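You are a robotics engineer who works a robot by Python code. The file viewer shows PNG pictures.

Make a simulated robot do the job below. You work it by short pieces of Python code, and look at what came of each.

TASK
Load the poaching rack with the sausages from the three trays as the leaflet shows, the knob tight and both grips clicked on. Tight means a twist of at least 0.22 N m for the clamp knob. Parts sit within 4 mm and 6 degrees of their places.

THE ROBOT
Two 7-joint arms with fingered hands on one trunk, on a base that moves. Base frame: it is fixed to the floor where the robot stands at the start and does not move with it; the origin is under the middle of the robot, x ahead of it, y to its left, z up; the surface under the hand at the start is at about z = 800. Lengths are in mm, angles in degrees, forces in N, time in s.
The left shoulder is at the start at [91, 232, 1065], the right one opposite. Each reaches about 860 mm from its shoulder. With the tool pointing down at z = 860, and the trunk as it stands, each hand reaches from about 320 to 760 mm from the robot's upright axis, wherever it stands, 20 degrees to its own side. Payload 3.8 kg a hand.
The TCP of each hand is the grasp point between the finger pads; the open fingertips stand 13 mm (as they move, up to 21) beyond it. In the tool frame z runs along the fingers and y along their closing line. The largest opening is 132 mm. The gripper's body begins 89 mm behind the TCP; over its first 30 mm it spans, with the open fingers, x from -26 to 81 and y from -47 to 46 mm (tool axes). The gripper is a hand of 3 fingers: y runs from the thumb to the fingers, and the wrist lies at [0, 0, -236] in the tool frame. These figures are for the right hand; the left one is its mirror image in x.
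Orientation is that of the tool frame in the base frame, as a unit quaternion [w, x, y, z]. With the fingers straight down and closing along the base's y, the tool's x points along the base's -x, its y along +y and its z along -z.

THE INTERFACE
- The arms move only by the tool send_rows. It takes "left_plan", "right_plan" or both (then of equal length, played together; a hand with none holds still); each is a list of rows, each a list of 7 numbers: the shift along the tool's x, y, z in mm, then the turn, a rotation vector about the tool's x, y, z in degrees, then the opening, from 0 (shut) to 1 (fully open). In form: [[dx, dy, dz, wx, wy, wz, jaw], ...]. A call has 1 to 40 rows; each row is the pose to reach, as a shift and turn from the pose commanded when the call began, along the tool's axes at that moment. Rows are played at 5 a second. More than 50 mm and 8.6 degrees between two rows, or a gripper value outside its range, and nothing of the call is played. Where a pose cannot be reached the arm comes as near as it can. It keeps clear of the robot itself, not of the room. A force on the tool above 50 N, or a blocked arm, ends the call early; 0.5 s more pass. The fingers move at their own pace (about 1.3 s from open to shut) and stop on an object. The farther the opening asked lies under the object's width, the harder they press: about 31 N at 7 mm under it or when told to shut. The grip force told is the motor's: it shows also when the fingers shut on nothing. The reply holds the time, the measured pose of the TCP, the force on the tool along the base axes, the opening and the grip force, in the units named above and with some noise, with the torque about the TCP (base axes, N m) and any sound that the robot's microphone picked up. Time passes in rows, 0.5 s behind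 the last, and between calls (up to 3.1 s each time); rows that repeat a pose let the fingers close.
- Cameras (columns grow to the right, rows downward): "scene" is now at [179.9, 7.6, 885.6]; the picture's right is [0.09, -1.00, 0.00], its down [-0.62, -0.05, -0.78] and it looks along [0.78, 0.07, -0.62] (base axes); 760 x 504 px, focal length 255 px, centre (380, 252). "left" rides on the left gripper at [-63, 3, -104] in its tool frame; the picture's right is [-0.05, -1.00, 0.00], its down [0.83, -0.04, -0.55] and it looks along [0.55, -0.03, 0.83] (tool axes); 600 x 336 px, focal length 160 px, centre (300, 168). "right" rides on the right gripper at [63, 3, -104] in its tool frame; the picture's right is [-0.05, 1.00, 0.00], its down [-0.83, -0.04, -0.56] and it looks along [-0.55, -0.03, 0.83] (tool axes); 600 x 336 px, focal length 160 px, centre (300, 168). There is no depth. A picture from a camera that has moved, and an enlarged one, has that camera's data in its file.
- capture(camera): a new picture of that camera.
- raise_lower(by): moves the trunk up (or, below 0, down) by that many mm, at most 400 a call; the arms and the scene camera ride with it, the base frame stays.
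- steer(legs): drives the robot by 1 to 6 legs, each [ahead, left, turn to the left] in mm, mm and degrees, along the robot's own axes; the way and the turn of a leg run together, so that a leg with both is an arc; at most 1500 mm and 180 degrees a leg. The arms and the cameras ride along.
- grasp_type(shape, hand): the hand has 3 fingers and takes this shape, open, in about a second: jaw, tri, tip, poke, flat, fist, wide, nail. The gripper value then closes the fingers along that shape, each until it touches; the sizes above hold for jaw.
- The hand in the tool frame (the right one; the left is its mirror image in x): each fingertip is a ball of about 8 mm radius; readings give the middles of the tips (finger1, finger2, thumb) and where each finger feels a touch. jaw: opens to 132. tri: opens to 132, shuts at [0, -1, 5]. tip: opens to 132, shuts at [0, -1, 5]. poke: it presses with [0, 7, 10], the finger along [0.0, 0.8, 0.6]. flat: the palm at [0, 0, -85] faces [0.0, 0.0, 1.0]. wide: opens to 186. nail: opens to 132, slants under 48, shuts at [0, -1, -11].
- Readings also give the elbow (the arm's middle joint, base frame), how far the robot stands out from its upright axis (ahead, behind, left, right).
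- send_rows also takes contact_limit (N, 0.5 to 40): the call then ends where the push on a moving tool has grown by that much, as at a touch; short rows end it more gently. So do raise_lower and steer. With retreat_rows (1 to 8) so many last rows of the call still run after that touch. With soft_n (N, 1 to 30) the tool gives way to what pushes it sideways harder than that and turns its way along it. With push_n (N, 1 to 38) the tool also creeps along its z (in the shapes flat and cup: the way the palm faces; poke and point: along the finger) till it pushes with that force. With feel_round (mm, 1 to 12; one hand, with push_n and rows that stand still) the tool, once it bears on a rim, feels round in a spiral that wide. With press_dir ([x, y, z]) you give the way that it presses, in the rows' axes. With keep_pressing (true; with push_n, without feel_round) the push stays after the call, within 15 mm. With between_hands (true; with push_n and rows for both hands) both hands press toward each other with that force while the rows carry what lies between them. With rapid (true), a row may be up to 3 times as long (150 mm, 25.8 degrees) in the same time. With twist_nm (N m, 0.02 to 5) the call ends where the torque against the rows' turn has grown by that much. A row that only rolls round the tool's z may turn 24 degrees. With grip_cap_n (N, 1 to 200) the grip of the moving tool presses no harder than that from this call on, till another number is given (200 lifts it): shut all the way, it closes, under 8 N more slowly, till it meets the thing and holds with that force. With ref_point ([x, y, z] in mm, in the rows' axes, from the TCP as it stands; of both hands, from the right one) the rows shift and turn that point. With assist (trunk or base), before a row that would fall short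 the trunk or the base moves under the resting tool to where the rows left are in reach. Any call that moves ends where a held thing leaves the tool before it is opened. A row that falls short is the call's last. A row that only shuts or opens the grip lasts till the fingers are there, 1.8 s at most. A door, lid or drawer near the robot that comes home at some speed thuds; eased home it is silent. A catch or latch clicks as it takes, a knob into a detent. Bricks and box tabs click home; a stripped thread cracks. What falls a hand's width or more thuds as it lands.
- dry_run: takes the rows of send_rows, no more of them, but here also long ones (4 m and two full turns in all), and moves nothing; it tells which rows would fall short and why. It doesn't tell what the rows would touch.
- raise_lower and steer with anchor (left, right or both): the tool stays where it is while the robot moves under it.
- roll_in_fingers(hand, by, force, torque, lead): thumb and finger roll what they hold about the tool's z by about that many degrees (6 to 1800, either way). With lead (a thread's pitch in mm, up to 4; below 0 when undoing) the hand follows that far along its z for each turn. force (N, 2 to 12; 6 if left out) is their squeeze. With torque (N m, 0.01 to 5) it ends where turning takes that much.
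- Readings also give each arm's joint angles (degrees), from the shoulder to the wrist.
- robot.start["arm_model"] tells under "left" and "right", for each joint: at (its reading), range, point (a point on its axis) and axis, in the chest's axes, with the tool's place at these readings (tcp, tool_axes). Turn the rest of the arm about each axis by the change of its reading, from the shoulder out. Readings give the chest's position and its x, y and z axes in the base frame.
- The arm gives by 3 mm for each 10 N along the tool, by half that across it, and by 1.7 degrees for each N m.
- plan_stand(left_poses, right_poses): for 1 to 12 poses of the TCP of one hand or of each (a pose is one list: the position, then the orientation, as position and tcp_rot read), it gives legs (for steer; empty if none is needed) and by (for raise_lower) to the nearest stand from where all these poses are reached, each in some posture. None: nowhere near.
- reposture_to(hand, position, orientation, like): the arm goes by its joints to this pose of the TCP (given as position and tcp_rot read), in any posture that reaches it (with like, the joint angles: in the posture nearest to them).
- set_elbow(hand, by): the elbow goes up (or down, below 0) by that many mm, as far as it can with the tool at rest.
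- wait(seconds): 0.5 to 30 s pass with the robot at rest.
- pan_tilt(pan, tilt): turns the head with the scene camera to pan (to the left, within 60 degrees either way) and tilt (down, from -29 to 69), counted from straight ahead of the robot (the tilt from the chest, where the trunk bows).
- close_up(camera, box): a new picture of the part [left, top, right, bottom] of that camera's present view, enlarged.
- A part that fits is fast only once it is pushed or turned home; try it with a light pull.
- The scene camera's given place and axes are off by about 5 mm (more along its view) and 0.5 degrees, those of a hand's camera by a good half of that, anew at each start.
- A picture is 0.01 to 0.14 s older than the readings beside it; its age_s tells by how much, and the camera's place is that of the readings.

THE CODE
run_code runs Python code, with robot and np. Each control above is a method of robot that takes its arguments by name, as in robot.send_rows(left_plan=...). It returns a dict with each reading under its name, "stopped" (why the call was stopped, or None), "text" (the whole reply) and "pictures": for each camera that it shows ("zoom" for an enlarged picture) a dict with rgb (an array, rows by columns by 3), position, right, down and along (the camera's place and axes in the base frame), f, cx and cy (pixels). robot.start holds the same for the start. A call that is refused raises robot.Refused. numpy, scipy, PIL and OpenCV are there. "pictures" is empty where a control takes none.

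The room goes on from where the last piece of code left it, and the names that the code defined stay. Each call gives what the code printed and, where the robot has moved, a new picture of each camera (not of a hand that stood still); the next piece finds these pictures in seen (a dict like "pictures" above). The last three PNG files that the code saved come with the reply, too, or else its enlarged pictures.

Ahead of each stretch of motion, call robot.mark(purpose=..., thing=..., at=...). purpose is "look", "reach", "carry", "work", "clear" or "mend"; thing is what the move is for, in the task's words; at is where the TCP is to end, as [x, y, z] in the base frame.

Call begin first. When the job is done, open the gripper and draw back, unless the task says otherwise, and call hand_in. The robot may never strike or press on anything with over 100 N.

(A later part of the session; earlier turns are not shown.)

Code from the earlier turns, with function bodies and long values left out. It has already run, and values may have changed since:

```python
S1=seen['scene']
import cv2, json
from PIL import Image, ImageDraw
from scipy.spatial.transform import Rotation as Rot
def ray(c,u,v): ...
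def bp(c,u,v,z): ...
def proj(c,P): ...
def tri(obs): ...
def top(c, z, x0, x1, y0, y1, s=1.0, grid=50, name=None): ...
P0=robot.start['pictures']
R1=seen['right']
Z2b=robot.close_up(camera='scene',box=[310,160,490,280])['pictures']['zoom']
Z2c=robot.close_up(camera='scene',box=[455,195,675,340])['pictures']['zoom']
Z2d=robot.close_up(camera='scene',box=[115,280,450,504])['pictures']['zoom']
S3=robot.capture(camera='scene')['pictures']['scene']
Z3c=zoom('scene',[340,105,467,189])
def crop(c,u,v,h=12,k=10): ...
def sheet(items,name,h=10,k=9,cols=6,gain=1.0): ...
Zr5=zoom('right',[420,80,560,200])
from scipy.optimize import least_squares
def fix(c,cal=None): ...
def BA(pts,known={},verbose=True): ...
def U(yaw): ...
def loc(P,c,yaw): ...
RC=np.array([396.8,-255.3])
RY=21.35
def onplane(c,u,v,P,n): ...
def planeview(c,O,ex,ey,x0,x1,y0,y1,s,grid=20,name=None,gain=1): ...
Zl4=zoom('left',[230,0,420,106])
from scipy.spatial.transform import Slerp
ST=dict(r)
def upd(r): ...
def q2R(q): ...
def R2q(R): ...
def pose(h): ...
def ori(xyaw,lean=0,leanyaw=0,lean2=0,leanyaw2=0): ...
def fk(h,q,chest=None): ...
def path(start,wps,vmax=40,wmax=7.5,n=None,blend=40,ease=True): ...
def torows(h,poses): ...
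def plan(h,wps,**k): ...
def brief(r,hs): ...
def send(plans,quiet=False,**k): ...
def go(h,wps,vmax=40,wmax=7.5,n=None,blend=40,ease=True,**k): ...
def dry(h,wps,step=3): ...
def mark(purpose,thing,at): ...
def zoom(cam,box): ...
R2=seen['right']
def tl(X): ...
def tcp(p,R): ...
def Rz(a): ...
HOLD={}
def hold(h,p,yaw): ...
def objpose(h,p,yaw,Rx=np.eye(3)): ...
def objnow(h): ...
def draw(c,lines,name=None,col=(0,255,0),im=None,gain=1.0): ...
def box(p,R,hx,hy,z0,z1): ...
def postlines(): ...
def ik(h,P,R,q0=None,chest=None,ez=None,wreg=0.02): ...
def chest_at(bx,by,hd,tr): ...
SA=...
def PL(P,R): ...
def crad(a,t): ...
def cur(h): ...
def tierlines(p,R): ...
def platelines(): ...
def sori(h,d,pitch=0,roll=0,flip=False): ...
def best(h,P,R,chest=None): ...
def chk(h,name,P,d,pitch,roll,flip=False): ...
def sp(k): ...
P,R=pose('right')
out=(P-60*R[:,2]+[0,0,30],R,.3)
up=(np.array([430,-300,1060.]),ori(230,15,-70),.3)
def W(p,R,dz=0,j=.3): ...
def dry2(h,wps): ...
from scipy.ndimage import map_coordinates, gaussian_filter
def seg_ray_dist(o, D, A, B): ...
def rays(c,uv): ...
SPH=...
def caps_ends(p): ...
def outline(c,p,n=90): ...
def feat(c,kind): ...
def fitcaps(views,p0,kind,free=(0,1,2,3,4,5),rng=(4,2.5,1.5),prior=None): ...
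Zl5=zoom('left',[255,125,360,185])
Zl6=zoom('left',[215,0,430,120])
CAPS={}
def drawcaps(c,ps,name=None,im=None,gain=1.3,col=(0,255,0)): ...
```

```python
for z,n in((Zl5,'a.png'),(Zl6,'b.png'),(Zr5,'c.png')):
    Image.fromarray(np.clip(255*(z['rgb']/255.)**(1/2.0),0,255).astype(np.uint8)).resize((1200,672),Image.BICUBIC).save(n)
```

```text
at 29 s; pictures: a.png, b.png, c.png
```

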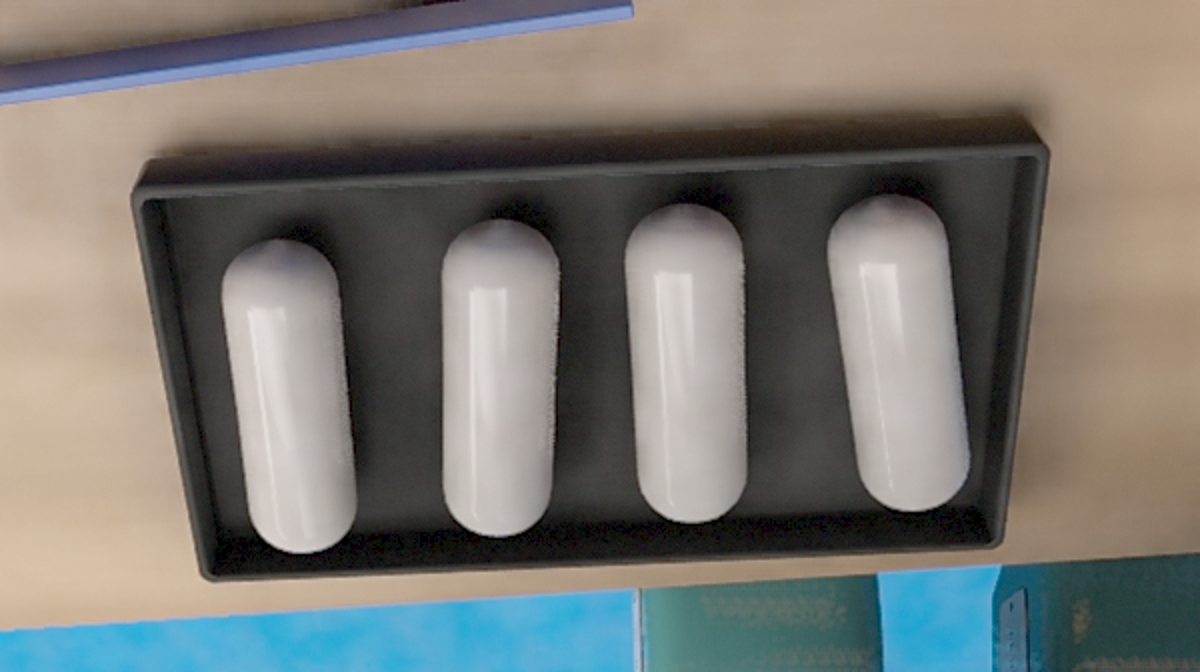

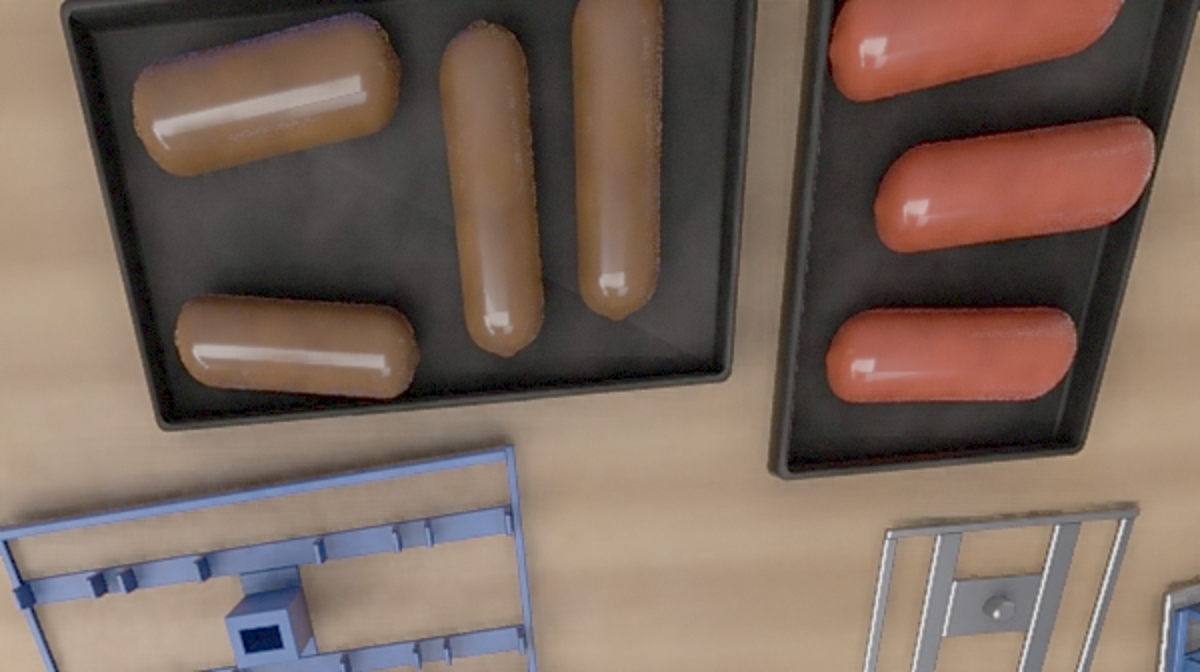

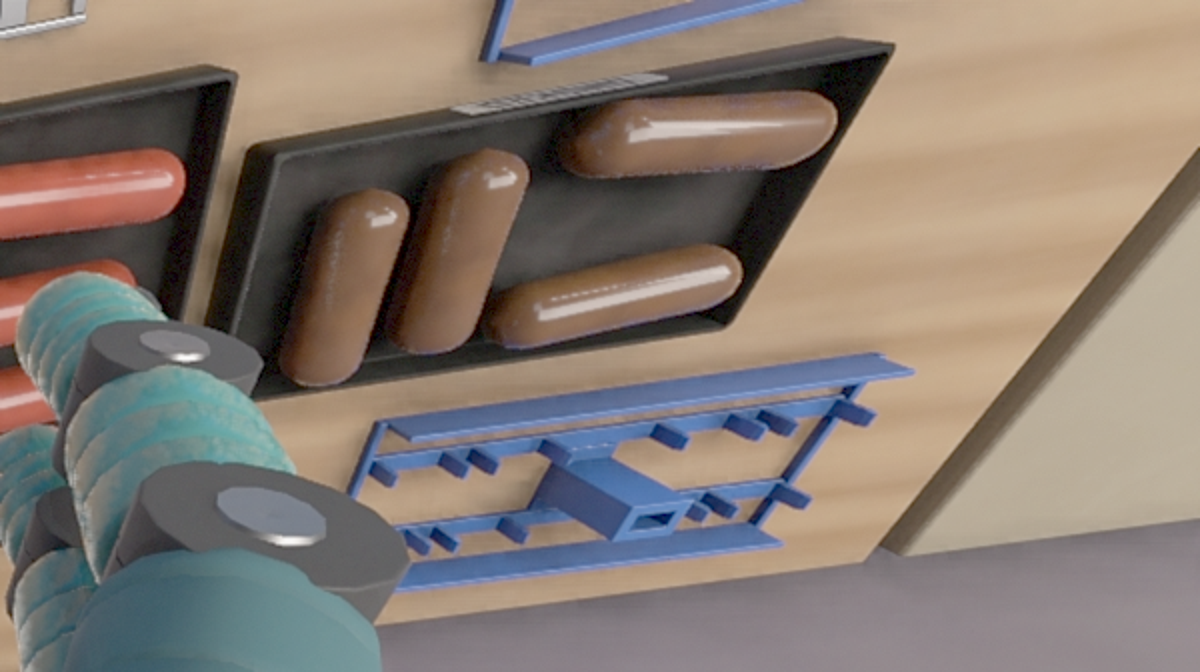

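```python
def T2(a,b):
    P,e=tri([(fix(a[0]),a[1],a[2]),(fix(b[0]),b[1],b[2])]);return P.round(1),e
print('W',T2((Z2d,303,21),(Zl5,65,95)),T2((Z2d,725,229),(Zl5,525,72)),T2((Z2d,22,226),(Zl5,101,290.5)),bp(fix(Zl5),501,273,822))
print('B',T2((Z2b,50,274),(Zl6,80,215.5)),T2((Z2b,632,438),(Zl6,365,189.5)),bp(fix(Z2b),704,265,822),bp(fix(Zl6),30,2,822))
print('R',T2((Z2c,59,319),(Zl6,391,238.5)),T2((Z2c,497,448),(Zl6,541,226)),bp(fix(Z2c),143,54,822),bp(fix(Z2c),418,102,822))
```

```text
W (array([286.8, 331.2, 820.7]), [0.09, 0.09]) (array([313.5,  84.5, 821.4]), [0.08, 0.08]) (array([154.2, 317.3, 819. ]), [0.52, 0.52]) [182.03  70.48 822.  ]
B (array([456.4, 372.9, 822.9]), [0.04, 0.04]) (array([489. , 128.3, 821.8]), [0.01, 0.01]) [624.18 146.88 822.  ] [587.59 390.1  822.  ]
R (array([453. ,  97.8, 821.8]), [0.89, 0.89]) (array([470.5, -33. , 823.3]), [0.08, 0.08]) [699.01 132.4  822.  ] [721.39  -0.34 822.  ]
at 29 s; pictures: none, as the robot has not moved
```

```python
Zg2=zoom('right',[170,110,430,230]);Zs2=zoom('scene',[350,20,480,170])
```

```text
at 29 s; pictures: 188_zoom.png, 189_zoom.png
```

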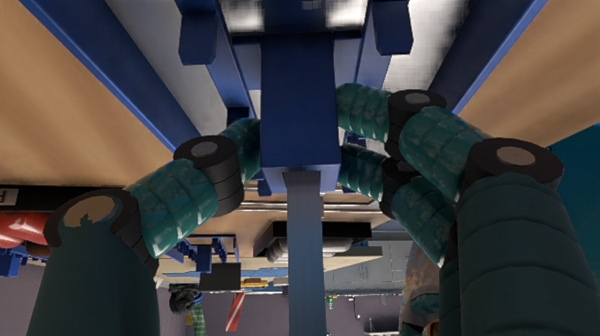

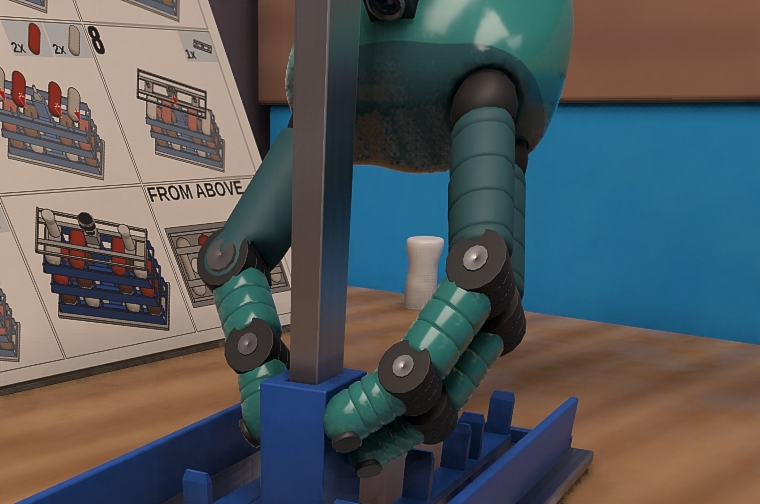

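```python
P,R=pose('right');a=fix(Zg2);b=fix(Zs2)
for nm,ua,ub in [('t dip',(204,148),(247,343)),('t pip',(89,211),(220,254)),('f dip',(416,98),(403,365)),('f pip',(516,156),(476,257))]:
    s=least_squares(lambda X:np.r_[proj(a,P+R@X)-ua,proj(b,P+R@(X*[-1,1,1]))-ub],[15,30 if nm[0]=='f' else -30,-20]);print(nm,s.x.round(1),s.fun.round(1))
print(tl(onplane(b,484,96,P-12*R[:,0],R[:,0])))
# radii
for (u1,v1),(u2,v2),x in [((378,365),(429,365),-20),((447,257),(506,257),-21),((224,343),(271,343),-10),((198,254),(246,254),-13)]:
    print(np.linalg.norm(onplane(b,u1,v1,P+x*R[:,0],R[:,0])-onplane(b,u2,v2,P+x*R[:,0],R[:,0]))/2)
```

```text
t dip [ 10.3 -25.9 -15. ] [-1.6 -0.8  2.1  0.5]
t pip [ 11.8 -45.3 -42.3] [-1.6 -0.9  2.8  1.1]
f dip [ 20.1  34.2 -10.2] [ 0.2  0.1 -0.2  0. ]
f pip [ 21.1  45.8 -42.1] [ 0.8  0.3 -1.3  0.4]
[-12.   29.2 -94.2]
7.912419841366182
8.62955736540917
8.98063482924934
9.473165941555154
at 29 s; pictures: none, as the robot has not moved
```

```python
def handpts(h,w):
    u=np.clip(w,10,140);f=lambda a,b,c:np.array([np.interp(u,[19,44,132],[a[i],b[i],c[i]]) for i in range(2)])
    F=[np.array([w/2+8.2,4.8]),f((34.2,-10.2),(44,-12),(72,-17)),f((45.8,-42.1),(51.5,-45),(60,-50)),np.array([29,-94.])]
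    T=[np.array([-w/2-8.2,4.5]),f((-26,-15),(-36.5,-18.5),(-72,-18)),f((-45.3,-42.3),(-51,-46),(-60,-50)),np.array([-30,-92.])]
    o=[];lab=[]
    for x,C,rs,nm in ((12,F,(8.1,8.3,9,9),'f1'),(-12,F,(8.1,8.3,9,9),'f2'),(0,T,(8.3,9.5,11,11),'th')):
        for i in range(3):
            for t in np.linspace(0,1,4,endpoint=False):
                p=C[i]*(1-t)+C[i+1]*t;o.append([x,p[0],p[1],rs[i]*(1-t)+rs[i+1]*t]);lab.append(nm+str(round(i+t,2)))
    s=1 if h=='right' else -1
    for p,nm in [([0,18,-113,30],'body'),([0,-18,-113,30],'body'),([0,0,-113,30],'body'),([0,0,-160,36],'wrist'),([0,0,-195,38],'wrist'),([0,0,-236,45],'wrist'),([66*s,0,-113,19],'cam'),([-38*s,0,-110,13],'cam2'),([-38*s,0,-128,13],'cam2')]:
        o.append(p);lab.append(nm)
    return np.array(o,float),lab
def BX(name,c,yaw,h,R=None): return ('box',name,np.array(c,float),Rz(yaw) if R is None else R,np.array(h,float))
def sdf(ob,X):
    if ob[0]=='box':
        q=np.abs((X-ob[2])@ob[3])-ob[4];return np.linalg.norm(np.maximum(q,0),axis=1)+np.minimum(q.max(1),0)
    A,B=ob[2],ob[3];t=np.clip((X-A)@(B-A)/((B-A)@(B-A)),0,1);return np.linalg.norm(X-A-t[:,None]*(B-A),axis=1)-ob[4]
def tray(name,cs):
    cs=np.array(cs,float);c=cs.mean(0);e=(cs[1]-cs[0]+cs[2]-cs[3])/2;g=(cs[3]-cs[0]+cs[2]-cs[1])/2
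    yaw=np.degrees(np.arctan2(e[1],e[0]));hx,hy=np.linalg.norm(e)/2+.5,np.linalg.norm(g)/2+.5
    o=[BX(name+'floor',[*c,802],yaw,[hx,hy,2.5])]
    for s in(-1,1):
        o.append(BX(name+'wall',np.r_[c,811]+s*(hx-1.6)*U(yaw),yaw,[1.6,hy,10.7]));o.append(BX(name+'wall',np.r_[c,811]+s*(hy-1.6)*U(yaw+90),yaw,[hx,1.6,10.7]))
    return o
def tierobs(name,p,yaw):
    p=np.array(p,float);R=Rz(yaw);o=[BX(name+'hub',p+[0,0,23.6],yaw,[14.7,11.4,23.6])]
    for s in(-1,1):
        o.append(BX(name+'rail',p+R@[0,s*27.5,2.2],yaw,[122,6,2.2]));o.append(BX(name+'side',p+R@[0,s*57.5,13],yaw,[122,1.6,9.5]));o.append(BX(name+'end',p+R@[s*123.5,0,2.2],yaw,[2,59,2.2]))
        for a in (29.3,66.8,82,119.7):
            for t in(-1,1): o.append(BX(name+'peg',p+R@[t*a,s*27.5,12],yaw,[1.5,5,9.5]))
    return o
TRAYS=tray('Wt',[(154.2,317.3),(181,70.3),(313.5,84.5),(286.8,331.2)])+tray('Bt',[(456.4,372.9),(489,128.3),(623,146.5),(589,390.5)])+tray('Rt',[(453,97.8),(470.5,-33),(718,0),(699,132)])
for k in CAPS: CAPS[k][2]=820.7;CAPS[k][4]=16;CAPS[k][5]=34.5
CAPS['B2'],e,n=fitcaps([Z2b,Zl4,Zl6,Zr5],[568,319,821.5,101.5,16,34.5,0],'B',free=(0,1,3));print(CAPS['B2'],e)
CAPS['R4'],e,n=fitcaps([Z2c,S3],[665,61,821.5,102,16,34.5,0],'R',free=(0,1,3));print(CAPS['R4'],e)
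TIERS={'C':(np.r_[RC,808],RY+90),'A':(np.array([376.8,330.8,801]),101.1),'B':(np.array([689.8,391.6,801]),97.)}
MISC={'frame':BX('frame',[316,-40,812],7.7,[126,60,12]),'g1':('cap','g1',np.array([575,-75,805.]),np.array([575,-75,840.]),14),'g2':('cap','g2',np.array([700,-612,805.]),np.array([700,-612,840.]),14)}
print(bp(fix(S3),233,248,801),tri([(fix(S3),128,31),(fix(R1),366,268),(fix(S1),293,199)]),tri([(fix(S3),354,38),(fix(S1),438,212)]),bp(fix(S3),238,226,801),bp(fix(Z3c),327,367,801))
```

```text
[567.03 319.19 821.5  102.77  16.    34.5    0.  ] 0.46977434244292837
[665.78  60.91 821.5  101.51  16.    34.5    0.  ] 0.4476694920060815
[574.96 -71.31 801.  ] (array([ 781.42,  -69.18, 1065.9 ]), [0.71, 0.28, 0.98]) (array([ 827.61, -481.86, 1066.95]), [1.07, 1.07]) [638.05 -94.58 801.  ] [ 694.53 -504.12  801.  ]
at 29 s; pictures: none, as the robot has not moved
```

```python
lb=np.array([[638,-94.6,801],[694.5,-504,801],[834,-482,1066],[781,-69,1066]]);ex=lb[1]-lb[0];ex/=np.linalg.norm(ex);ey=lb[3]-lb[0];ey-=ex*(ex@ey);ey/=np.linalg.norm(ey)
MISC['leaflet']=BX('leaflet',lb.mean(0),0,[208,152,2],R=np.stack([ex,ey,np.cross(ex,ey)],1))
MISC['g1']=('cap','g1',np.array([577,-72,805.]),np.array([577,-72,840.]),14)
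def env(skip=()):
    o=[BX('table',[500,0,781],0,[900,900,20]),BX('plate',[*RC,804],RY+90,[128,67,4]),BX('post',[*RC,890],RY+90,[9,5.5,84]),BX('stud',[*RC,980],RY+90,[4,4,10.5])]+TRAYS+list(MISC.values())
    for k,(p,y) in TIERS.items(): o+=tierobs('t'+k,p,y)
    for k,p in CAPS.items(): o.append(('cap',k,*caps_ends(p),16))
    return [a for a in o if not any(a[1].startswith(s) for s in skip)]
def clear(h,poses,skip=(),held=None,w=None,top=4,E=None,sub=3):
    E=E or env(skip);res={}
    if len(poses)>1 and sub>1:
        q=[]
        for a,b in zip(poses[:-1],poses[1:]):
            sl=Slerp([0,1],Rot.from_matrix([a[1],b[1]]))
            for t in np.arange(sub)/sub: q.append((a[0]*(1-t)+b[0]*t,sl(t).as_matrix(),a[2]*(1-t)+b[2]*t))
        poses=q+[poses[-1]]
    XS=[];RS=[];LB=[];IX=[]
    for i,(P,R,j) in enumerate(poses):
        H,lab=handpts(h,w if w is not None else j*132)
        if held is not None: H=np.r_[H,held];lab=lab+['held']*len(held)
        XS.append(P+H[:,:3]@R.T);RS.append(H[:,3]);LB+=lab;IX+=[i]*len(H)
    X=np.concatenate(XS);r=np.concatenate(RS);ish=np.array([l=='held' for l in LB])
    for ob in E:
        d=sdf(ob,X)-r
        for m in (ish,~ish):
            if m.any():
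                i=np.where(m)[0][d[m].argmin()];key=(ob[1],bool(m is ish))
                if key not in res or d[i]<res[key][0]: res[key]=(round(float(d[i]),1),ob[1],LB[i],int(round(poses[IX[i]][0][2])))
    return sorted(res.values())[:top]
for roll in (0,-6,-10,-14):
    R=sori('right',8.3,0,roll);print('W2',roll,clear('right',[W(CAPS['W2'][:3],R,dz,39/132) for dz in (40,20,0)],skip=['W2']))
for a,roll,dz in [(48,20,0),(48,24,0),(48,24,2),(-48,-28,3),(-48,-32,3),(-48,-35,4)]:
    R=sori('right',RY,0,roll);print(a,roll,dz,clear('right',[W(crad(a,1),R,dz,.23)]),'\n    ',clear('right',[W(crad(a+np.sign(a)*1.5,1),R,dz,37/132)]))
```

```text
W2 0 [(-4.7, 'W3', 'f20.75', 825), (6.8, 'W1', 'th0.5', 825), (8.0, 'Wtfloor', 'f10.0', 825), (11.5, 'table', 'f10.0', 825)]
W2 -6 [(-1.2, 'W3', 'f20.5', 825), (4.4, 'W1', 'th0.75', 825), (5.2, 'Wtfloor', 'th0.0', 825), (8.7, 'table', 'th0.0', 825)]
W2 -10 [(0.8, 'W3', 'f20.5', 825), (2.6, 'W1', 'th1.0', 825), (3.3, 'Wtfloor', 'th0.0', 825), (6.8, 'table', 'th0.0', 825)]
W2 -14 [(-0.5, 'W1', 'th1.25', 825), (1.4, 'Wtfloor', 'th0.0', 825), (2.6, 'W3', 'f20.25', 825), (4.9, 'table', 'th0.0', 825)]
48 20 0 [(-0.4, 'post', 'th2.0', 832), (2.3, 'tCpeg', 'f20.5', 832), (2.4, 'tChub', 'th0.75', 832), (3.8, 'plate', 'f10.0', 832)] 
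     [(0.1, 'post', 'th2.0', 832), (1.4, 'tChub', 'th0.75', 832), (2.3, 'tCpeg', 'f20.5', 832), (2.7, 'plate', 'f10.0', 832)]
48 24 0 [(2.3, 'plate', 'f10.0', 832), (2.3, 'tCpeg', 'f20.75', 832), (3.1, 'tCrail', 'f20.0', 832), (3.7, 'tChub', 'th0.0', 832)] 
     [(0.9, 'plate', 'f10.0', 832), (2.2, 'tChub', 'th0.0', 832), (2.3, 'tCpeg', 'f20.5', 832), (2.5, 'tCrail', 'f10.0', 832)]
48 24 2 [(2.3, 'tCpeg', 'f20.75', 834), (3.7, 'tChub', 'th0.0', 834), (4.1, 'post', 'th2.0', 834), (4.3, 'plate', 'f10.0', 834)] 
     [(2.2, 'tChub', 'th0.0', 834), (2.3, 'tCpeg', 'f20.5', 834), (2.9, 'plate', 'f10.0', 834), (3.5, 'tCrail', 'f10.0', 834)]
-48 -28 3 [(0.2, 'tChub', 'f20.75', 835), (3.9, 'plate', 'th0.0', 835), (5.6, 'post', 'f11.0', 835), (8.1, 'tCpeg', 'f20.0', 835)] 
     [(0.2, 'tChub', 'f20.75', 835), (2.3, 'plate', 'th0.0', 835), (5.1, 'post', 'f11.0', 835), (9.3, 'table', 'th0.0', 835)]
-48 -32 3 [(2.5, 'plate', 'th0.0', 835), (2.6, 'tChub', 'f10.75', 835), (7.6, 'post', 'f11.0', 835), (9.2, 'tCpeg', 'f20.0', 835)] 
     [(0.7, 'plate', 'th0.0', 835), (2.1, 'tChub', 'f20.5', 835), (7.2, 'post', 'f21.0', 835), (7.7, 'table', 'th0.0', 835)]
-48 -35 4 [(2.5, 'plate', 'th0.0', 836), (4.2, 'tChub', 'f20.5', 836), (9.3, 'post', 'f11.0', 836), (9.5, 'table', 'th0.0', 836)] 
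     [(0.5, 'plate', 'th0.0', 836), (3.8, 'tChub', 'f10.5', 836), (7.5, 'table', 'th0.0', 836), (9.0, 'post', 'f11.0', 836)]
at 29 s; pictures: none, as the robot has not moved
```

```python
def near(E,p,rad=130):
    return [o for o in E if sdf(o,np.array([p],float))[0]<rad]
def optpick(h,k,d,pitch=0,flip=False,rolls=range(-16,17,2),show=3,ws=(36,38,40,43),offs=np.arange(-5,5.1,1)):
    c=CAPS[k][:3];E=near(env(),c,70);out=[]
    for roll in rolls:
        R=sori(h,d,pitch,roll,flip)
        for w in ws:
            H,lab=handpts(h,w);H=H[:36]
            for off in offs:
                for dz in (0,1.5):
                    P=tcp(c+off*U(d+90)+[0,0,dz],R)
                    X=np.concatenate([P-s*R[:,2]+H[:,:3]@R.T for s in (0,5,10,16)]);rr=np.tile(H[:,3],4)
                    ds=[((sdf(o,X)-rr).min(),o[1]) for o in E];m=min(ds)
                    out.append((round(m[0]-.1*abs(off)-.2*dz,2),roll,w,off,dz,m[1]))
    out.sort(reverse=True)
    if show: print(h,k,'pitch',pitch,'flip',flip,[tuple(float(v) if not isinstance(v,str) else v for v in o) for o in out[:show]])
    return out[0]
for k in ['W1','W2','W3','W4']: optpick('right',k,CAPS[k][3],show=2)
for k in ['B4','B3']: optpick('right',k,CAPS[k][3],20,show=2)
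for k in ['B1','B2']:
    for fl in (False,True): optpick('left',k,CAPS[k][3]-180,0,fl,show=2)
```

```text
right W1 pitch 0 flip False [(-0.54, 0.0, 36.0, 2.0, 1.5, 'W1'), (-0.7, -2.0, 36.0, 2.0, 1.5, 'Wtwall')]
right W2 pitch 0 flip False [(2.2, -12.0, 38.0, 0.0, 1.5, 'W1'), (2.02, -10.0, 38.0, -1.0, 1.5, 'W2')]
right W3 pitch 0 flip False [(1.9, -2.0, 36.0, 0.0, 0.0, 'W3'), (1.71, -2.0, 38.0, 0.0, 1.5, 'W2')]
right W4 pitch 0 flip False [(1.08, -12.0, 36.0, -1.0, 1.5, 'W4'), (1.02, -10.0, 36.0, -1.0, 1.5, 'W4')]
right B4 pitch 20 flip False [(-0.89, -16.0, 36.0, -3.0, 1.5, 'B3'), (-0.97, -16.0, 38.0, -4.0, 1.5, 'B4')]
right B3 pitch 20 flip False [(-0.23, 10.0, 36.0, 2.0, 1.5, 'B3'), (-0.28, 8.0, 36.0, 2.0, 0.0, 'B3')]
left B1 pitch 0 flip False [(0.45, 16.0, 43.0, -3.0, 1.5, 'Btwall'), (0.45, 16.0, 43.0, -4.0, 1.5, 'B1')]
left B1 pitch 0 flip True [(0.8, 16.0, 43.0, -2.0, 1.5, 'Btwall'), (0.72, 16.0, 43.0, -3.0, 1.5, 'Btfloor')]
left B2 pitch 0 flip False [(1.34, -16.0, 40.0, -2.0, 1.5, 'Btwall'), (1.24, -16.0, 43.0, -2.0, 1.5, 'Btwall')]
left B2 pitch 0 flip True [(1.23, -16.0, 43.0, -4.0, 1.5, 'Btwall'), (1.12, -16.0, 40.0, -3.0, 1.5, 'Btwall')]
at 29 s; pictures: none, as the robot has not moved
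```

```python
def jw(w): return w/132.
P,R=pose('right')
k='W2';d=CAPS[k][3];Rk=sori('right',d,0,-12);G=CAPS[k][:3]+[0,0,1.5]
def along(p,R,s,w): return (tcp(p,R)-s*R[:,2],R,jw(w))
w=[(P-45*R[:,2]+[0,0,15],R,jw(34)),(np.array([425,-320,1020.]),ori(255,25,-70),jw(38)),(np.array([380,-150,1030.]),ori(210,18,-80),jw(38)),(np.array([270,120,950.]),Rk,jw(38)),along(G,Rk,45,38)]
p=path((P,R,jw(34)),w,blend=60)
print(len(p),clear('right',p,top=6))
print(robot.dry_run(right_plan=torows('right',p))['text'])
```

```text
25 [(3.5, 'tChub', 'f10.0', 855), (9.3, 'post', 'f20.0', 855), (10.5, 'tCpeg', 'f10.0', 855), (22.8, 'W1', 'th0.0', 871), (23.2, 'tCrail', 'f10.0', 855), (23.3, 'stud', 'f20.0', 956)]
every row is in reach
right fingertips at the last pose, as now bent (base frame): [[224.0, 180.0, 871.0], [248.0, 183.0, 871.0], [241.0, 148.0, 864.0]]
at 29 s; pictures: scene
```

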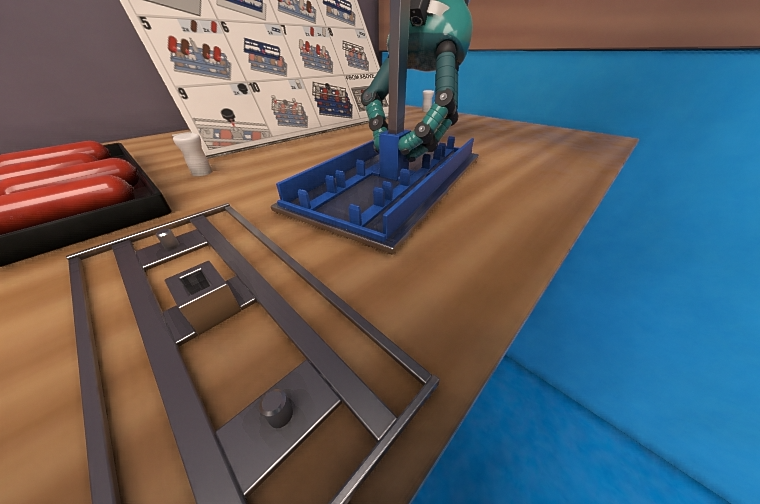

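```python
mark('clear','first blue tier',w[0][0])
r=send({'right':[(P,R,jw(34))]},quiet=True)
mark('reach','white sausage',tcp(G,Rk))
r=go('right',w,blend=60)
```

```text
t=35.2 stopped=None
 right: pos [237.0, 162.9, 872.9] F [0.0, 0.6, -0.3] M [0.0, -0.04, -0.02] w 37.4 gf 0.1 q [119.9, 14.9, -75.8, 115.1, 86.4, -76.7, 28.1]
 right joints allow a turn about the tool's z of: [140.0, -200.0]
  err right [-3.4 -0.4  2.1] [0.1 0.  0.3]
at 35 s; pictures: scene, right
```

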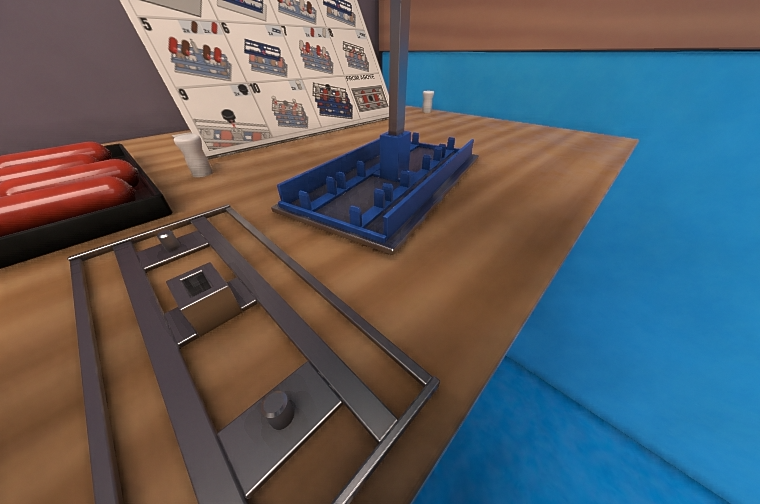

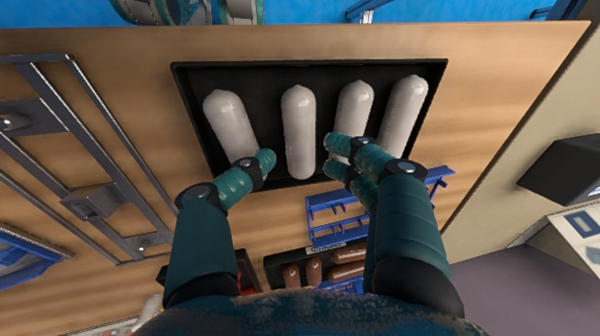

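```python
def refit(h,k,free=(0,1,3),name='a.png',extra=[]):
    c=robot.capture(camera=h)['pictures'][h];c['id']=h
    uv,_=outline(fix(c),CAPS[k]);lo=uv.min(0)-25;hi=uv.max(0)+25
    z=zoom(h,[max(lo[0],0),max(lo[1],0),min(hi[0],600),min(hi[1],336)])
    p,e,n=fitcaps([z]+extra,CAPS[k],k[0],free=free,rng=(3.5,2,1.2))
    print(k,'was',CAPS[k][:4].round(1),'now',p[:6].round(1),round(e,2),n)
    if name: drawcaps(z,[p],name,im=drawcaps(z,[CAPS[k]],col=(255,0,0)))
    return p,z
p,z=refit('right','W2')
print(fitcaps([z],CAPS['W2'],'W',free=(0,1,2,3)),fitcaps([z,Z2d,Zl5],CAPS['W2'],'W'))
```

```text
W2 was [238.9 173.5 820.7   8.3] now [240.1 176.4 820.7   8.1  16.   34.5] 0.21 90
(array([239.68, 176.18, 821.7 ,   8.11,  16.  ,  34.5 ,   0.  ]), 0.1346275666724619, 90) (array([239.2 , 173.55, 820.16,   8.34,  16.26,  34.33,   0.  ]), 0.20002925863505894, 198)
at 35 s; pictures: a.png
```

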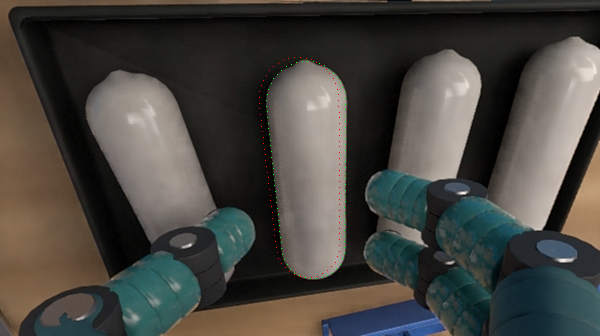

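```python
print('hub in tool',HOLD['right'][0])
R3=seen['right'];R3['id']='right'
dW=np.array([1.0,2.7,0])
for k in ['W1','W2','W3','W4']: CAPS[k][:3]+=dW
for o in TRAYS[:5]: o[2][:]+=dW
CAPS['W2'][:4]=[239.9,176.2,821,8.1]
def grab(h,k,Rk,w,off=0,dz=1.5,d=None,cap=8,sh=0):
    d=CAPS[k][3] if d is None else d
    G=CAPS[k][:3]+off*U(d+90)+sh*U(d)+[0,0,dz]
    p=plan(h,[along(G,Rk,22,w),along(G,Rk,0,w)],vmax=14,blend=8)
    print('clear',clear(h,p))
    r=send({h:p})
    if r['stopped']: return r
    P,R=pose(h)
    r=send({h:[(P,R,0.0)]},grip_cap_n=cap,quiet=True);brief(r,[h])
    return r
Rk=sori('right',8.1,0,-12)
r=grab('right','W2',Rk,38,off=-0.3)
print(r['right_fingertips'])
```

```text
hub in tool [20.14  0.97 29.14]
clear [(2.5, 'W1', 'th1.0', 827), (2.9, 'W2', 'th0.0', 827), (3.3, 'W3', 'f20.25', 827), (4.2, 'Wtfloor', 'th0.0', 827)]
t=36.7 stopped=None
 right: pos [241.7, 174.6, 825.9] F [0.4, 0.8, 0.9] M [-0.07, -0.01, -0.04] w 37.4 gf 0.0 q [116.2, 11.7, -80.9, 111.5, 80.7, -73.9, 27.6]
 right joints allow a turn about the tool's z of: [160.0, -200.0] | right_touch: [-, -, [-0.9, -47.7, -16.4]]
  err right [ 1.6 -0.3 -1.2] [-0.   0.1 -0.1]
t=37.8 stopped=None
 right: pos [241.9, 174.4, 825.5] F [0.0, 0.5, -0.1] M [0.02, 0.04, -0.05] w 29.2 gf 8.5 q [116.1, 11.7, -81.0, 111.5, 80.7, -73.9, 27.6]
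 right joints allow a turn about the tool's z of: [160.0, -200.0] | left_mean force: [-0.3, 0.02, 0.23] | right_mean force: [-0.24, -0.01, 0.31] | right_touch: [[11.1, 16.4, 4.7], [-12.0, 16.8, 5.0], [-0.3, -17.2, 5.0]]
[[11.7, 21.9, 5.3], [-11.7, 22.8, 5.1], [0.6, -24.0, 4.5]]
at 38 s; pictures: scene, right
```

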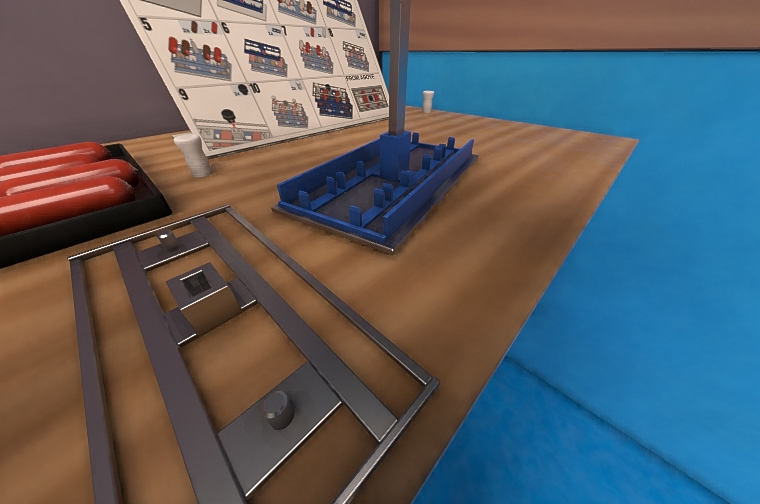

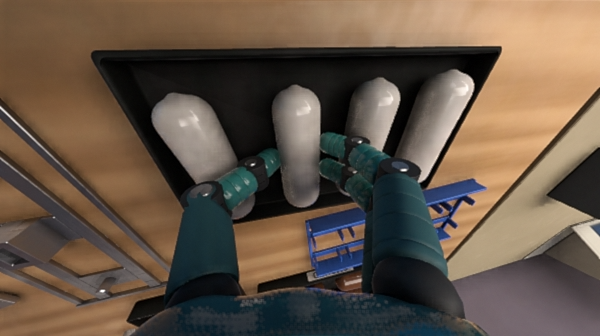

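```python
c=robot.capture(camera='right');print(c.keys());print(c['text'][:600])
```

```text
dict_keys(['stopped', 'text', 'taken', 'pictures'])
taken
at 38 s; pictures: none, as the robot has not moved
```

```python
def camR(c): return np.stack([c['right'],c['down'],c['along']],1).astype(float)
MOUNT={}
for h in ('left','right'):
    c=P0[h];P=np.array(robot.start[h+'_position']);R=q2R(robot.start[h+'_tcp_rot'])
    MOUNT[h]=(R.T@(c['position']-P),R.T@camR(c));print(h,MOUNT[h])
c=r['pictures'].get('right')
if c is not None:
    P,R=pose('right');print(R.T@(c['position']-P),R.T@camR(c))
def fresh(h,quiet=True):
    c=robot.capture(camera=h)['pictures'][h];c['id']=h
    R=Rot.from_matrix(camR(c)@MOUNT[h][1].T).as_matrix();P=c['position']-R@MOUNT[h][0]
    P1,R1_=pose(h)
    if not quiet: print('fresh',h,(P-P1).round(1),np.degrees(Rot.from_matrix(R@R1_.T).as_rotvec()).round(2))
    return c,P,R
c,P,R=fresh('right',False)
for cc in (R3,R2,R1): 
    Rr=Rot.from_matrix(camR(cc)@MOUNT['right'][1].T).as_matrix();print(cc['position']-Rr@MOUNT['right'][0])
p,z=refit('right','W2',free=(0,1,2,3))
P,R=pose('right');print(R.T@(p[:3]-P),R.T@U(p[3]))
```

```text
left (array([ -62.8 ,    2.99, -103.31]), array([[-0.06,  0.83,  0.55],
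       [-1.  , -0.05, -0.03],
       [-0.  , -0.55,  0.83]]))
right (array([  63.19,    5.  , -104.83]), array([[-0.05, -0.83, -0.55],
       [ 1.  , -0.04, -0.03],
       [ 0.  , -0.55,  0.83]]))
fresh right [-0.5  0.  -0.1] [ 0.14 -0.1  -0.07]
[237.34 163.05 872.26]
[ 503.04 -560.57  904.14]
[ 438.53 -206.8  1138.58]
W2 was [239.9 176.2 821.    8.1] now [239.9 176.5 820.9   8.2  16.   34.5] 0.16 84
[1.71 1.36 4.96] [-1.  0. -0.]
at 38 s; pictures: a.png
```

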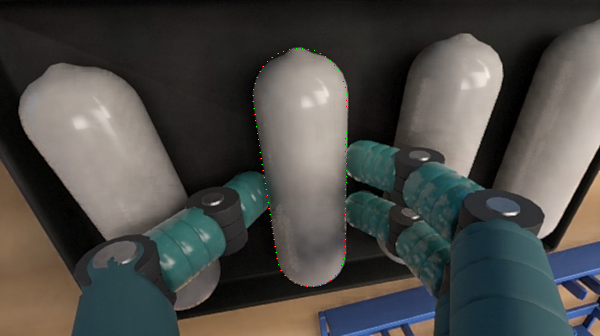

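```python
MOUNT['right']=(np.array([63,3,-104.]),MOUNT['right'][1]);MOUNT['left']=(np.array([-63,3,-104.]),MOUNT['left'][1])
def rpose(h): return np.array(ST[h+'_position'],float),q2R(ST[h+'_tcp_rot'])
_PC={};_tick=[0]
def upd(r):
    for k,v in r.items():
        if k not in('pictures',): ST[k]=v
    _PC.clear();return r
def campose(c,h):
    R=Rot.from_matrix(camR(c)@MOUNT[h][1].T).as_matrix();return c['position']-R@MOUNT[h][0],R
def pose(h):
    if h not in _PC:
        c=robot.capture(camera=h)['pictures'][h];_PC[h]=campose(c,h)
    return _PC[h][0].copy(),_PC[h][1].copy()
P,R=pose('right');print(P,rpose('right')[0]);print(R.T@(p[:3]-P),R.T@U(p[3]))
SH={}
def insaus(h,p):
    P,R=pose(h);A,B=caps_ends(p);u=R.T@(B-A)/np.linalg.norm(B-A);SH[h]=(R.T@(p[:3]-P),u*np.sign(u[0]));print('in hand',SH[h])
def heldpts(h):
    o,u=SH[h];return np.array([[*(o+u*t),16] for t in np.linspace(-34.5,34.5,15)])
insaus('right',p);CAPS.pop('W2')
_hp=handpts
def handpts(h,w):
    H,lab=_hp(h,w);H[26:32,3]+=[.5,1,1.5,1.2,.8,.4];return H,lab
def Q(h,p,R,j=0.): return (np.array(p,float)-R@SH[h][0],R,j)
La=U(RY+90);Zz=np.array([0,0,1.])
Rc=sori('right',RY,0,25);C=crad(48,1)+[0,0,2]
w=[(P-45*R[:,2],R,0),Q('right',[290,110,930],sori('right',12,0,0)),Q('right',C+50*La+105*Zz,Rc),Q('right',C+14*La+42*Zz,Rc)]
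p=plan('right',w,blend=45)
print(len(p),clear('right',p,held=heldpts('right'),w=30,top=6))
p2=path(p[-1],[Q('right',C+14*Zz,Rc),Q('right',C,Rc)],vmax=14,blend=8)
print(len(p2),clear('right',p2,held=heldpts('right'),w=30,top=8))
print(robot.dry_run(right_plan=torows('right',p+p2))['text'])
```

```text
[240.97 176.16 826.62] [241.9 174.4 825.5]
[ 1.05 -0.71  5.67] [-1.  0.  0.]
in hand (array([ 1.05, -0.71,  5.67]), array([ 1., -0., -0.]))
15 [(9.1, 'W1', 'th0.75', 838), (11.6, 'Wtfloor', 'held', 838), (12.7, 'W3', 'f20.25', 838), (13.3, 'Wtwall', 'held', 838), (15.1, 'table', 'held', 838), (15.8, 'Wtfloor', 'th0.0', 838)]
6 [(1.1, 'tCpeg', 'held', 835), (1.3, 'tCpeg', 'f20.5', 837), (1.5, 'tCrail', 'held', 835), (3.7, 'tCrail', 'f20.0', 835), (4.6, 'plate', 'f10.0', 835), (5.0, 'tChub', 'th0.75', 835), (5.4, 'tCside', 'held', 835), (5.9, 'plate', 'held', 835)]
every row is in reach
right fingertips at the last pose, as now bent (base frame): [[362.0, -196.0, 820.0], [384.0, -187.0, 820.0], [388.0, -230.0, 841.0]]
at 38 s; pictures: scene
```

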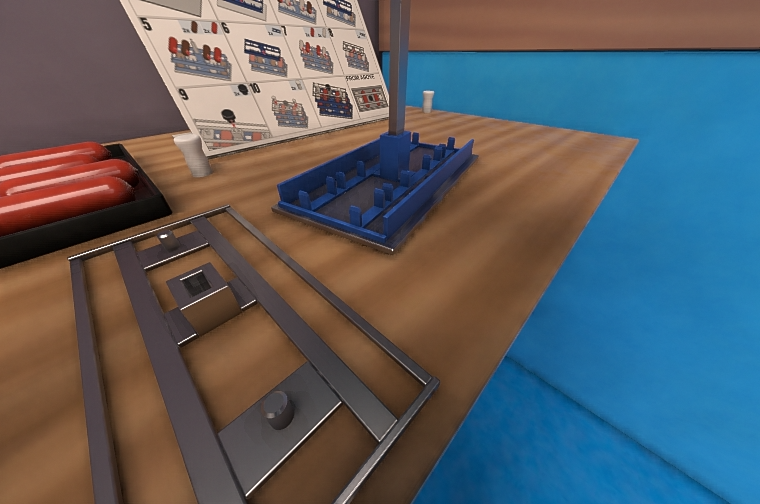

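```python
mark('carry','white sausage',Q('right',C,Rc)[0])
r=send({'right':p})
def lookat(h,pts_,pad=15):
    c=robot.capture(camera=h)['pictures'][h];c['id']=h
    uv=proj(fix(c),np.array(pts_));H,Wd=c['rgb'].shape[:2]
    lo=np.maximum(uv.min(0)-pad,0);hi=np.minimum(uv.max(0)+pad,[Wd,H]);return zoom(h,[*lo,*hi])
def peglines(p,yaw):
    R=Rz(yaw);L=[]
    for s in(-1,1):
        for a in (29.3,66.8,82,119.7):
            for t in(-1,1): L.append([p+R@np.array(v) for v in [(t*a,s*27.5-5,4.5),(t*a,s*27.5-5,18),(t*a,s*27.5-3.5,21.5),(t*a,s*27.5+3.5,21.5),(t*a,s*27.5+5,18),(t*a,s*27.5+5,4.5)]])
    return L
def heldcaps(h):
    P,R=pose(h);o,u=SH[h];u=R@u
    return np.array([*(P+R@o),np.degrees(np.arctan2(u[1],u[0])),16,34.5,np.degrees(np.arcsin(u[2]))])
def showplace(h,C,tier,name='a.png',gain=1.5):
    z=lookat(h,[C+a*La+b*U(RY)+[0,0,dz] for a in(-50,50) for b in(-60,60) for dz in(-16,30)],5)
    p,y=TIERS[tier];im=draw(z,peglines(p,y)+tierlines(p,Rz(y)),gain=gain)
    if h in SH: drawcaps(z,[heldcaps(h)],im=im,col=(255,0,0))
    im.resize((1200,672),Image.BICUBIC).save(name);return z
z=showplace('right',C,'C')
```

```text
t=41.3 stopped=None
 right: pos [374.2, -196.0, 877.4] F [0.2, 0.0, -1.7] M [0.02, 0.0, -0.02] w 29.0 gf 7.7 q [120.8, 61.0, -91.2, 136.2, 88.2, -98.1, -11.2]
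 right joints allow a turn about the tool's z of: [180.0, -160.0] | right_touch: [[10.7, 15.3, 5.3], [-11.9, 16.2, 4.9], [1.5, -16.4, 5.2]]
  err right [0.3 0.4 0.4] [ 0.1 -0.1  0.1]
at 41 s; pictures: scene, right, a.png
```

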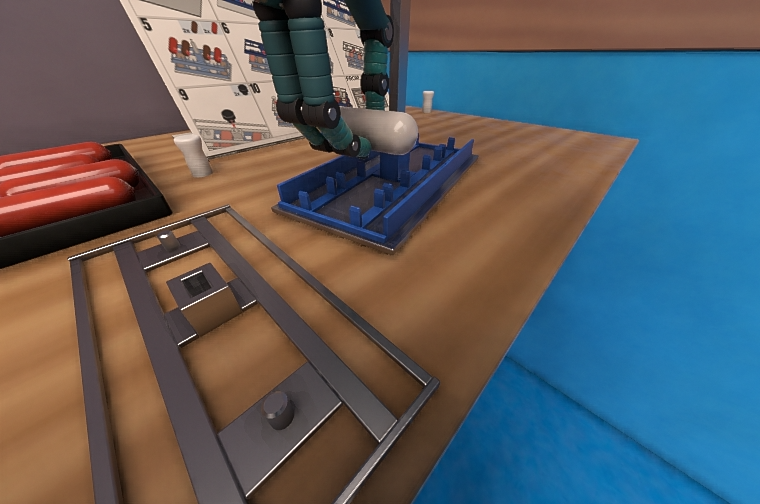

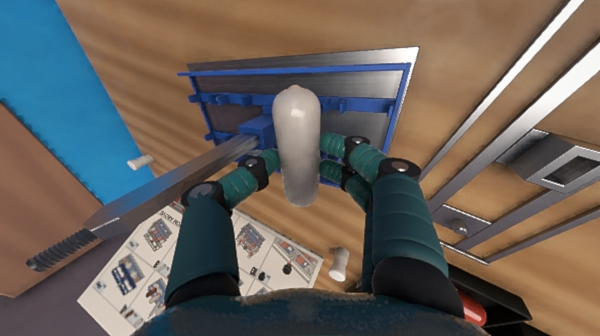

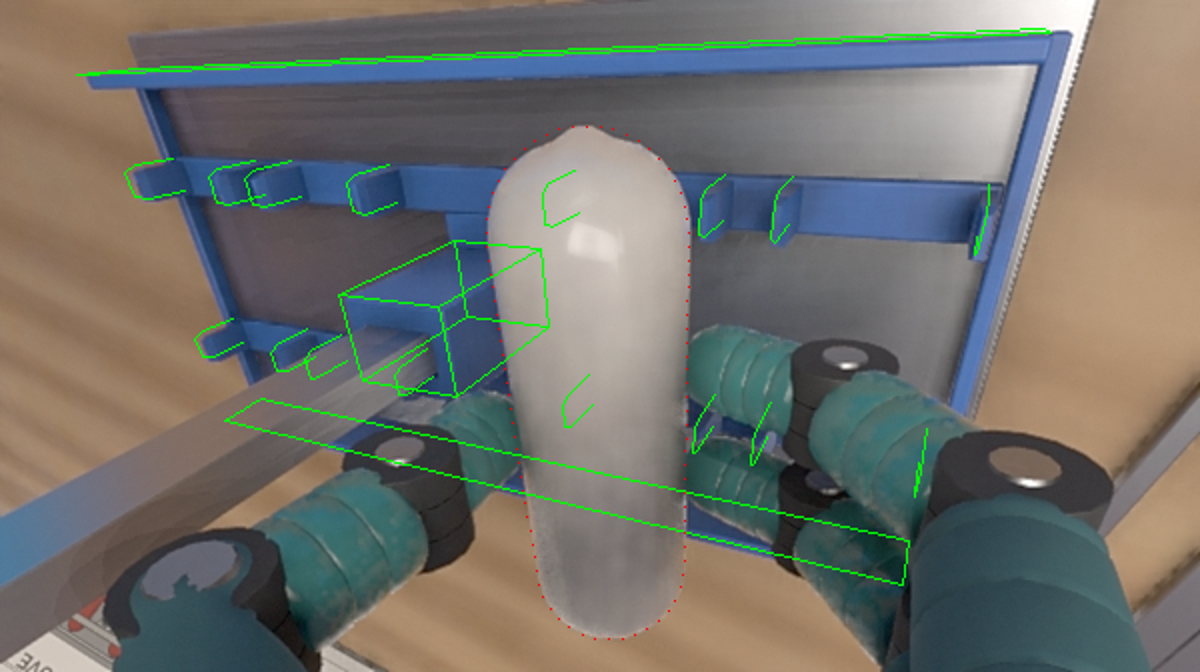

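```python
from scipy.optimize import minimize
SG=np.array([[a,b,c] for a in(-1,1) for b in(-1,1) for c in(-1,1)],float)
def rendermask(c,obs,shape,ss=1):
    m=np.zeros((shape[0]*ss,shape[1]*ss),np.uint8)
    for o in obs:
        if o[0]=='box': X=o[2]+(SG*o[4])@o[3].T
        else: X=np.r_[o[2]+o[4]*SPH[::7],o[3]+o[4]*SPH[::7]]
        if np.any((X-c['position'])@c['along']<8): continue
        uv=(proj(c,X)*ss-.5)
        if np.abs(uv).max()>2e4: continue
        cv2.fillConvexPoly(m,np.round(cv2.convexHull(uv.astype(np.float32))*16).astype(np.int32),255,cv2.LINE_AA,4)
    return m.astype(np.float32)/255
def handobs(h,w,grow=2.5):
    P,R=pose(h);H,lab=handpts(h,w);X=P+H[:36,:3]@R.T
    o=[('cap','h',X[i],X[i+1]+1e-3,H[i,3]+grow) for i in range(35) if i%12!=11]
    if h in SH: o.append(('cap','h',*caps_ends(heldcaps(h)),16+grow))
    return o
def fittier(z,names,h=None,free=(0,1),name=None,w=None):
    """shift (along, across, up, yaw) of the named tiers that best fits the blue pixels"""
    c=fix(z);im=z['rgb'].astype(float);sh=im.shape[:2]
    bl=np.clip(((im[...,2]-.5*(im[...,0]+im[...,1]))/(im.sum(2)/3+12)-0.22)/0.25,0,1)
    p0,y0=TIERS[names[-1]]
    def obs(x):
        d=x[0]*U(y0)+x[1]*U(y0-90)+[0,0,x[2]];o=[]
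        for n in names:
            p,y=TIERS[n];o+=tierobs(n,p+d,y+x[3])
            o.append(BX('web',p+d+[0,0,2.2],y+x[3],[14.7,22,2.2]))
        return o
    occ=[('cap',k,*caps_ends(p),18) for k,p in CAPS.items()]+[BX('post',[*RC,(TIERS[names[-1]][0][2]+47+992)/2],RY+90,[11,7.5,(992-TIERS[names[-1]][0][2]-47)/2])]
    if h: occ+=handobs(h,w or ST[h+'_width'])
    care=(rendermask(c,occ,sh)<.1)&(cv2.dilate(rendermask(c,obs(np.zeros(4)),sh),np.ones((19,19)))>.5)
    bl=cv2.GaussianBlur(bl.astype(np.float32),(0,0),1.0)
    def f(v):
        x=np.zeros(4);x[list(free)]=v
        return float(((cv2.GaussianBlur(rendermask(c,obs(x),sh),(0,0),1.0)-bl)[care]**2).mean())
    n=len(free);s=minimize(f,np.zeros(n),method='Nelder-Mead',options=dict(initial_simplex=np.r_[np.zeros((1,n)),np.eye(n)*1.2],xatol=.05,fatol=1e-5))
    x=np.zeros(4);x[list(free)]=s.x
    print('tier shift a,b,z,yaw',x.round(2),'cost',round(f(np.zeros(n)),3),'->',round(s.fun,3))
    if name:
        m=rendermask(c,obs(x),sh)>.5;e=(m^(cv2.erode(m.astype(np.uint8),np.ones((3,3)))>0))&care
        o=np.clip(255*(im/255)**(1/1.5),0,255).astype(np.uint8);o[e]=[0,255,0];Image.fromarray(o).resize((1200,int(1200*sh[0]/sh[1])),Image.BICUBIC).save(name)
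    return x[0]*U(y0)+x[1]*U(y0-90)+[0,0,x[2]],x[3]
dd,dy=fittier(z,['C'],'right',name='a.png');fittier(z,['C'],'right',free=(0,1,2,3))
```

```text
tier shift a,b,z,yaw [0.82 1.89 0.   0.  ] cost 0.135 -> 0.031
tier shift a,b,z,yaw [ 0.78  1.92 -1.1  -0.09] cost 0.135 -> 0.028
at 41 s; pictures: a.png
```

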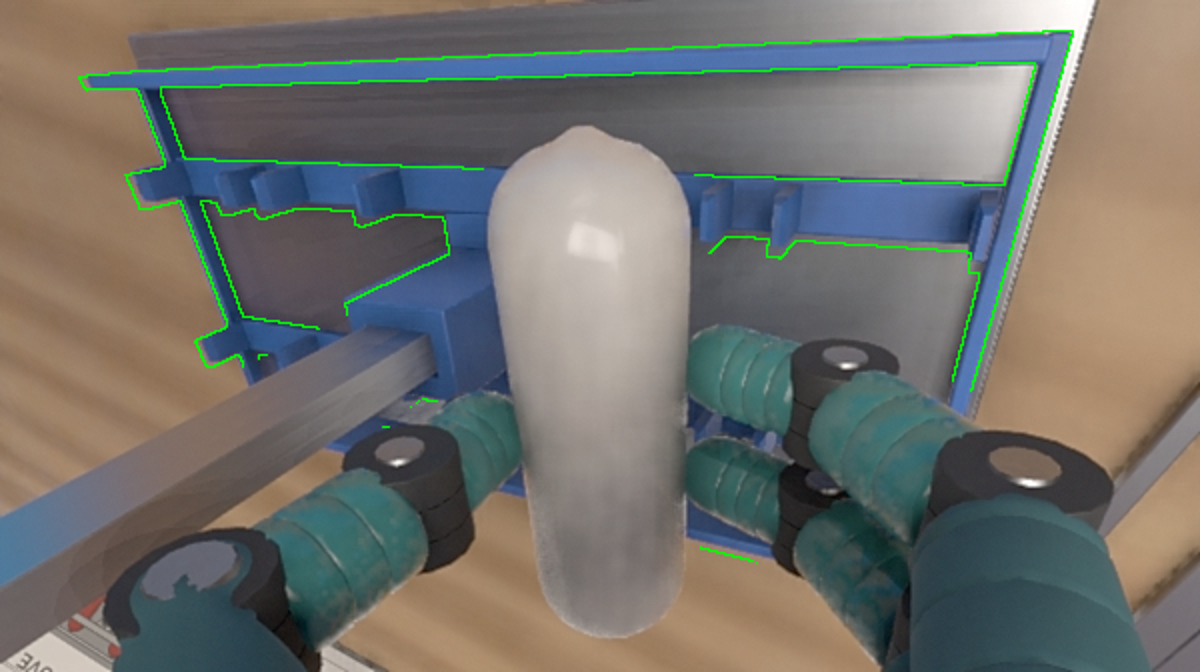

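```python
def lower(h,C,Rc,lim=4):
    p=plan(h,[Q(h,C+15*Zz,Rc),Q(h,C,Rc)],vmax=5,blend=6,ease=False)
    r=send({h:p},contact_limit=lim);print('sausage at',loc(heldcaps(h)[:3],RC,RY));return r
C=crad(48,1)+dd+[0,0,1]
r=lower('right',C,Rc)
```

```text
t=44.1 stopped=stopped in row 10 (right hand): the force on the tool changed by as much as was asked; the commanded pose now lies on the row's line, as far along as the tool got
 right: pos [381.1, -207.4, 832.8] F [0.1, -2.0, 1.1] M [-0.01, -0.05, -0.01] w 29.1 gf 7.9 q [115.2, 61.0, -94.8, 135.3, 79.9, -95.7, -11.6]
 right joints allow a turn about the tool's z of: [180.0, -160.0] | stopped in row 10 (right hand): the force on the tool changed by as much as was asked; the commanded pose now lies on the row's line, as far along as the tool got | right_touch: [[11.1, 16.1, 5.0], [-11.8, 15.9, 5.5], [-0.5, -16.5, 5.0]]
  err right [ 0.3 -0.4  0.8] [-0.  -0.1  0.2]
sausage at [  2.   48.3 829.8]
at 44 s; pictures: scene, right
```

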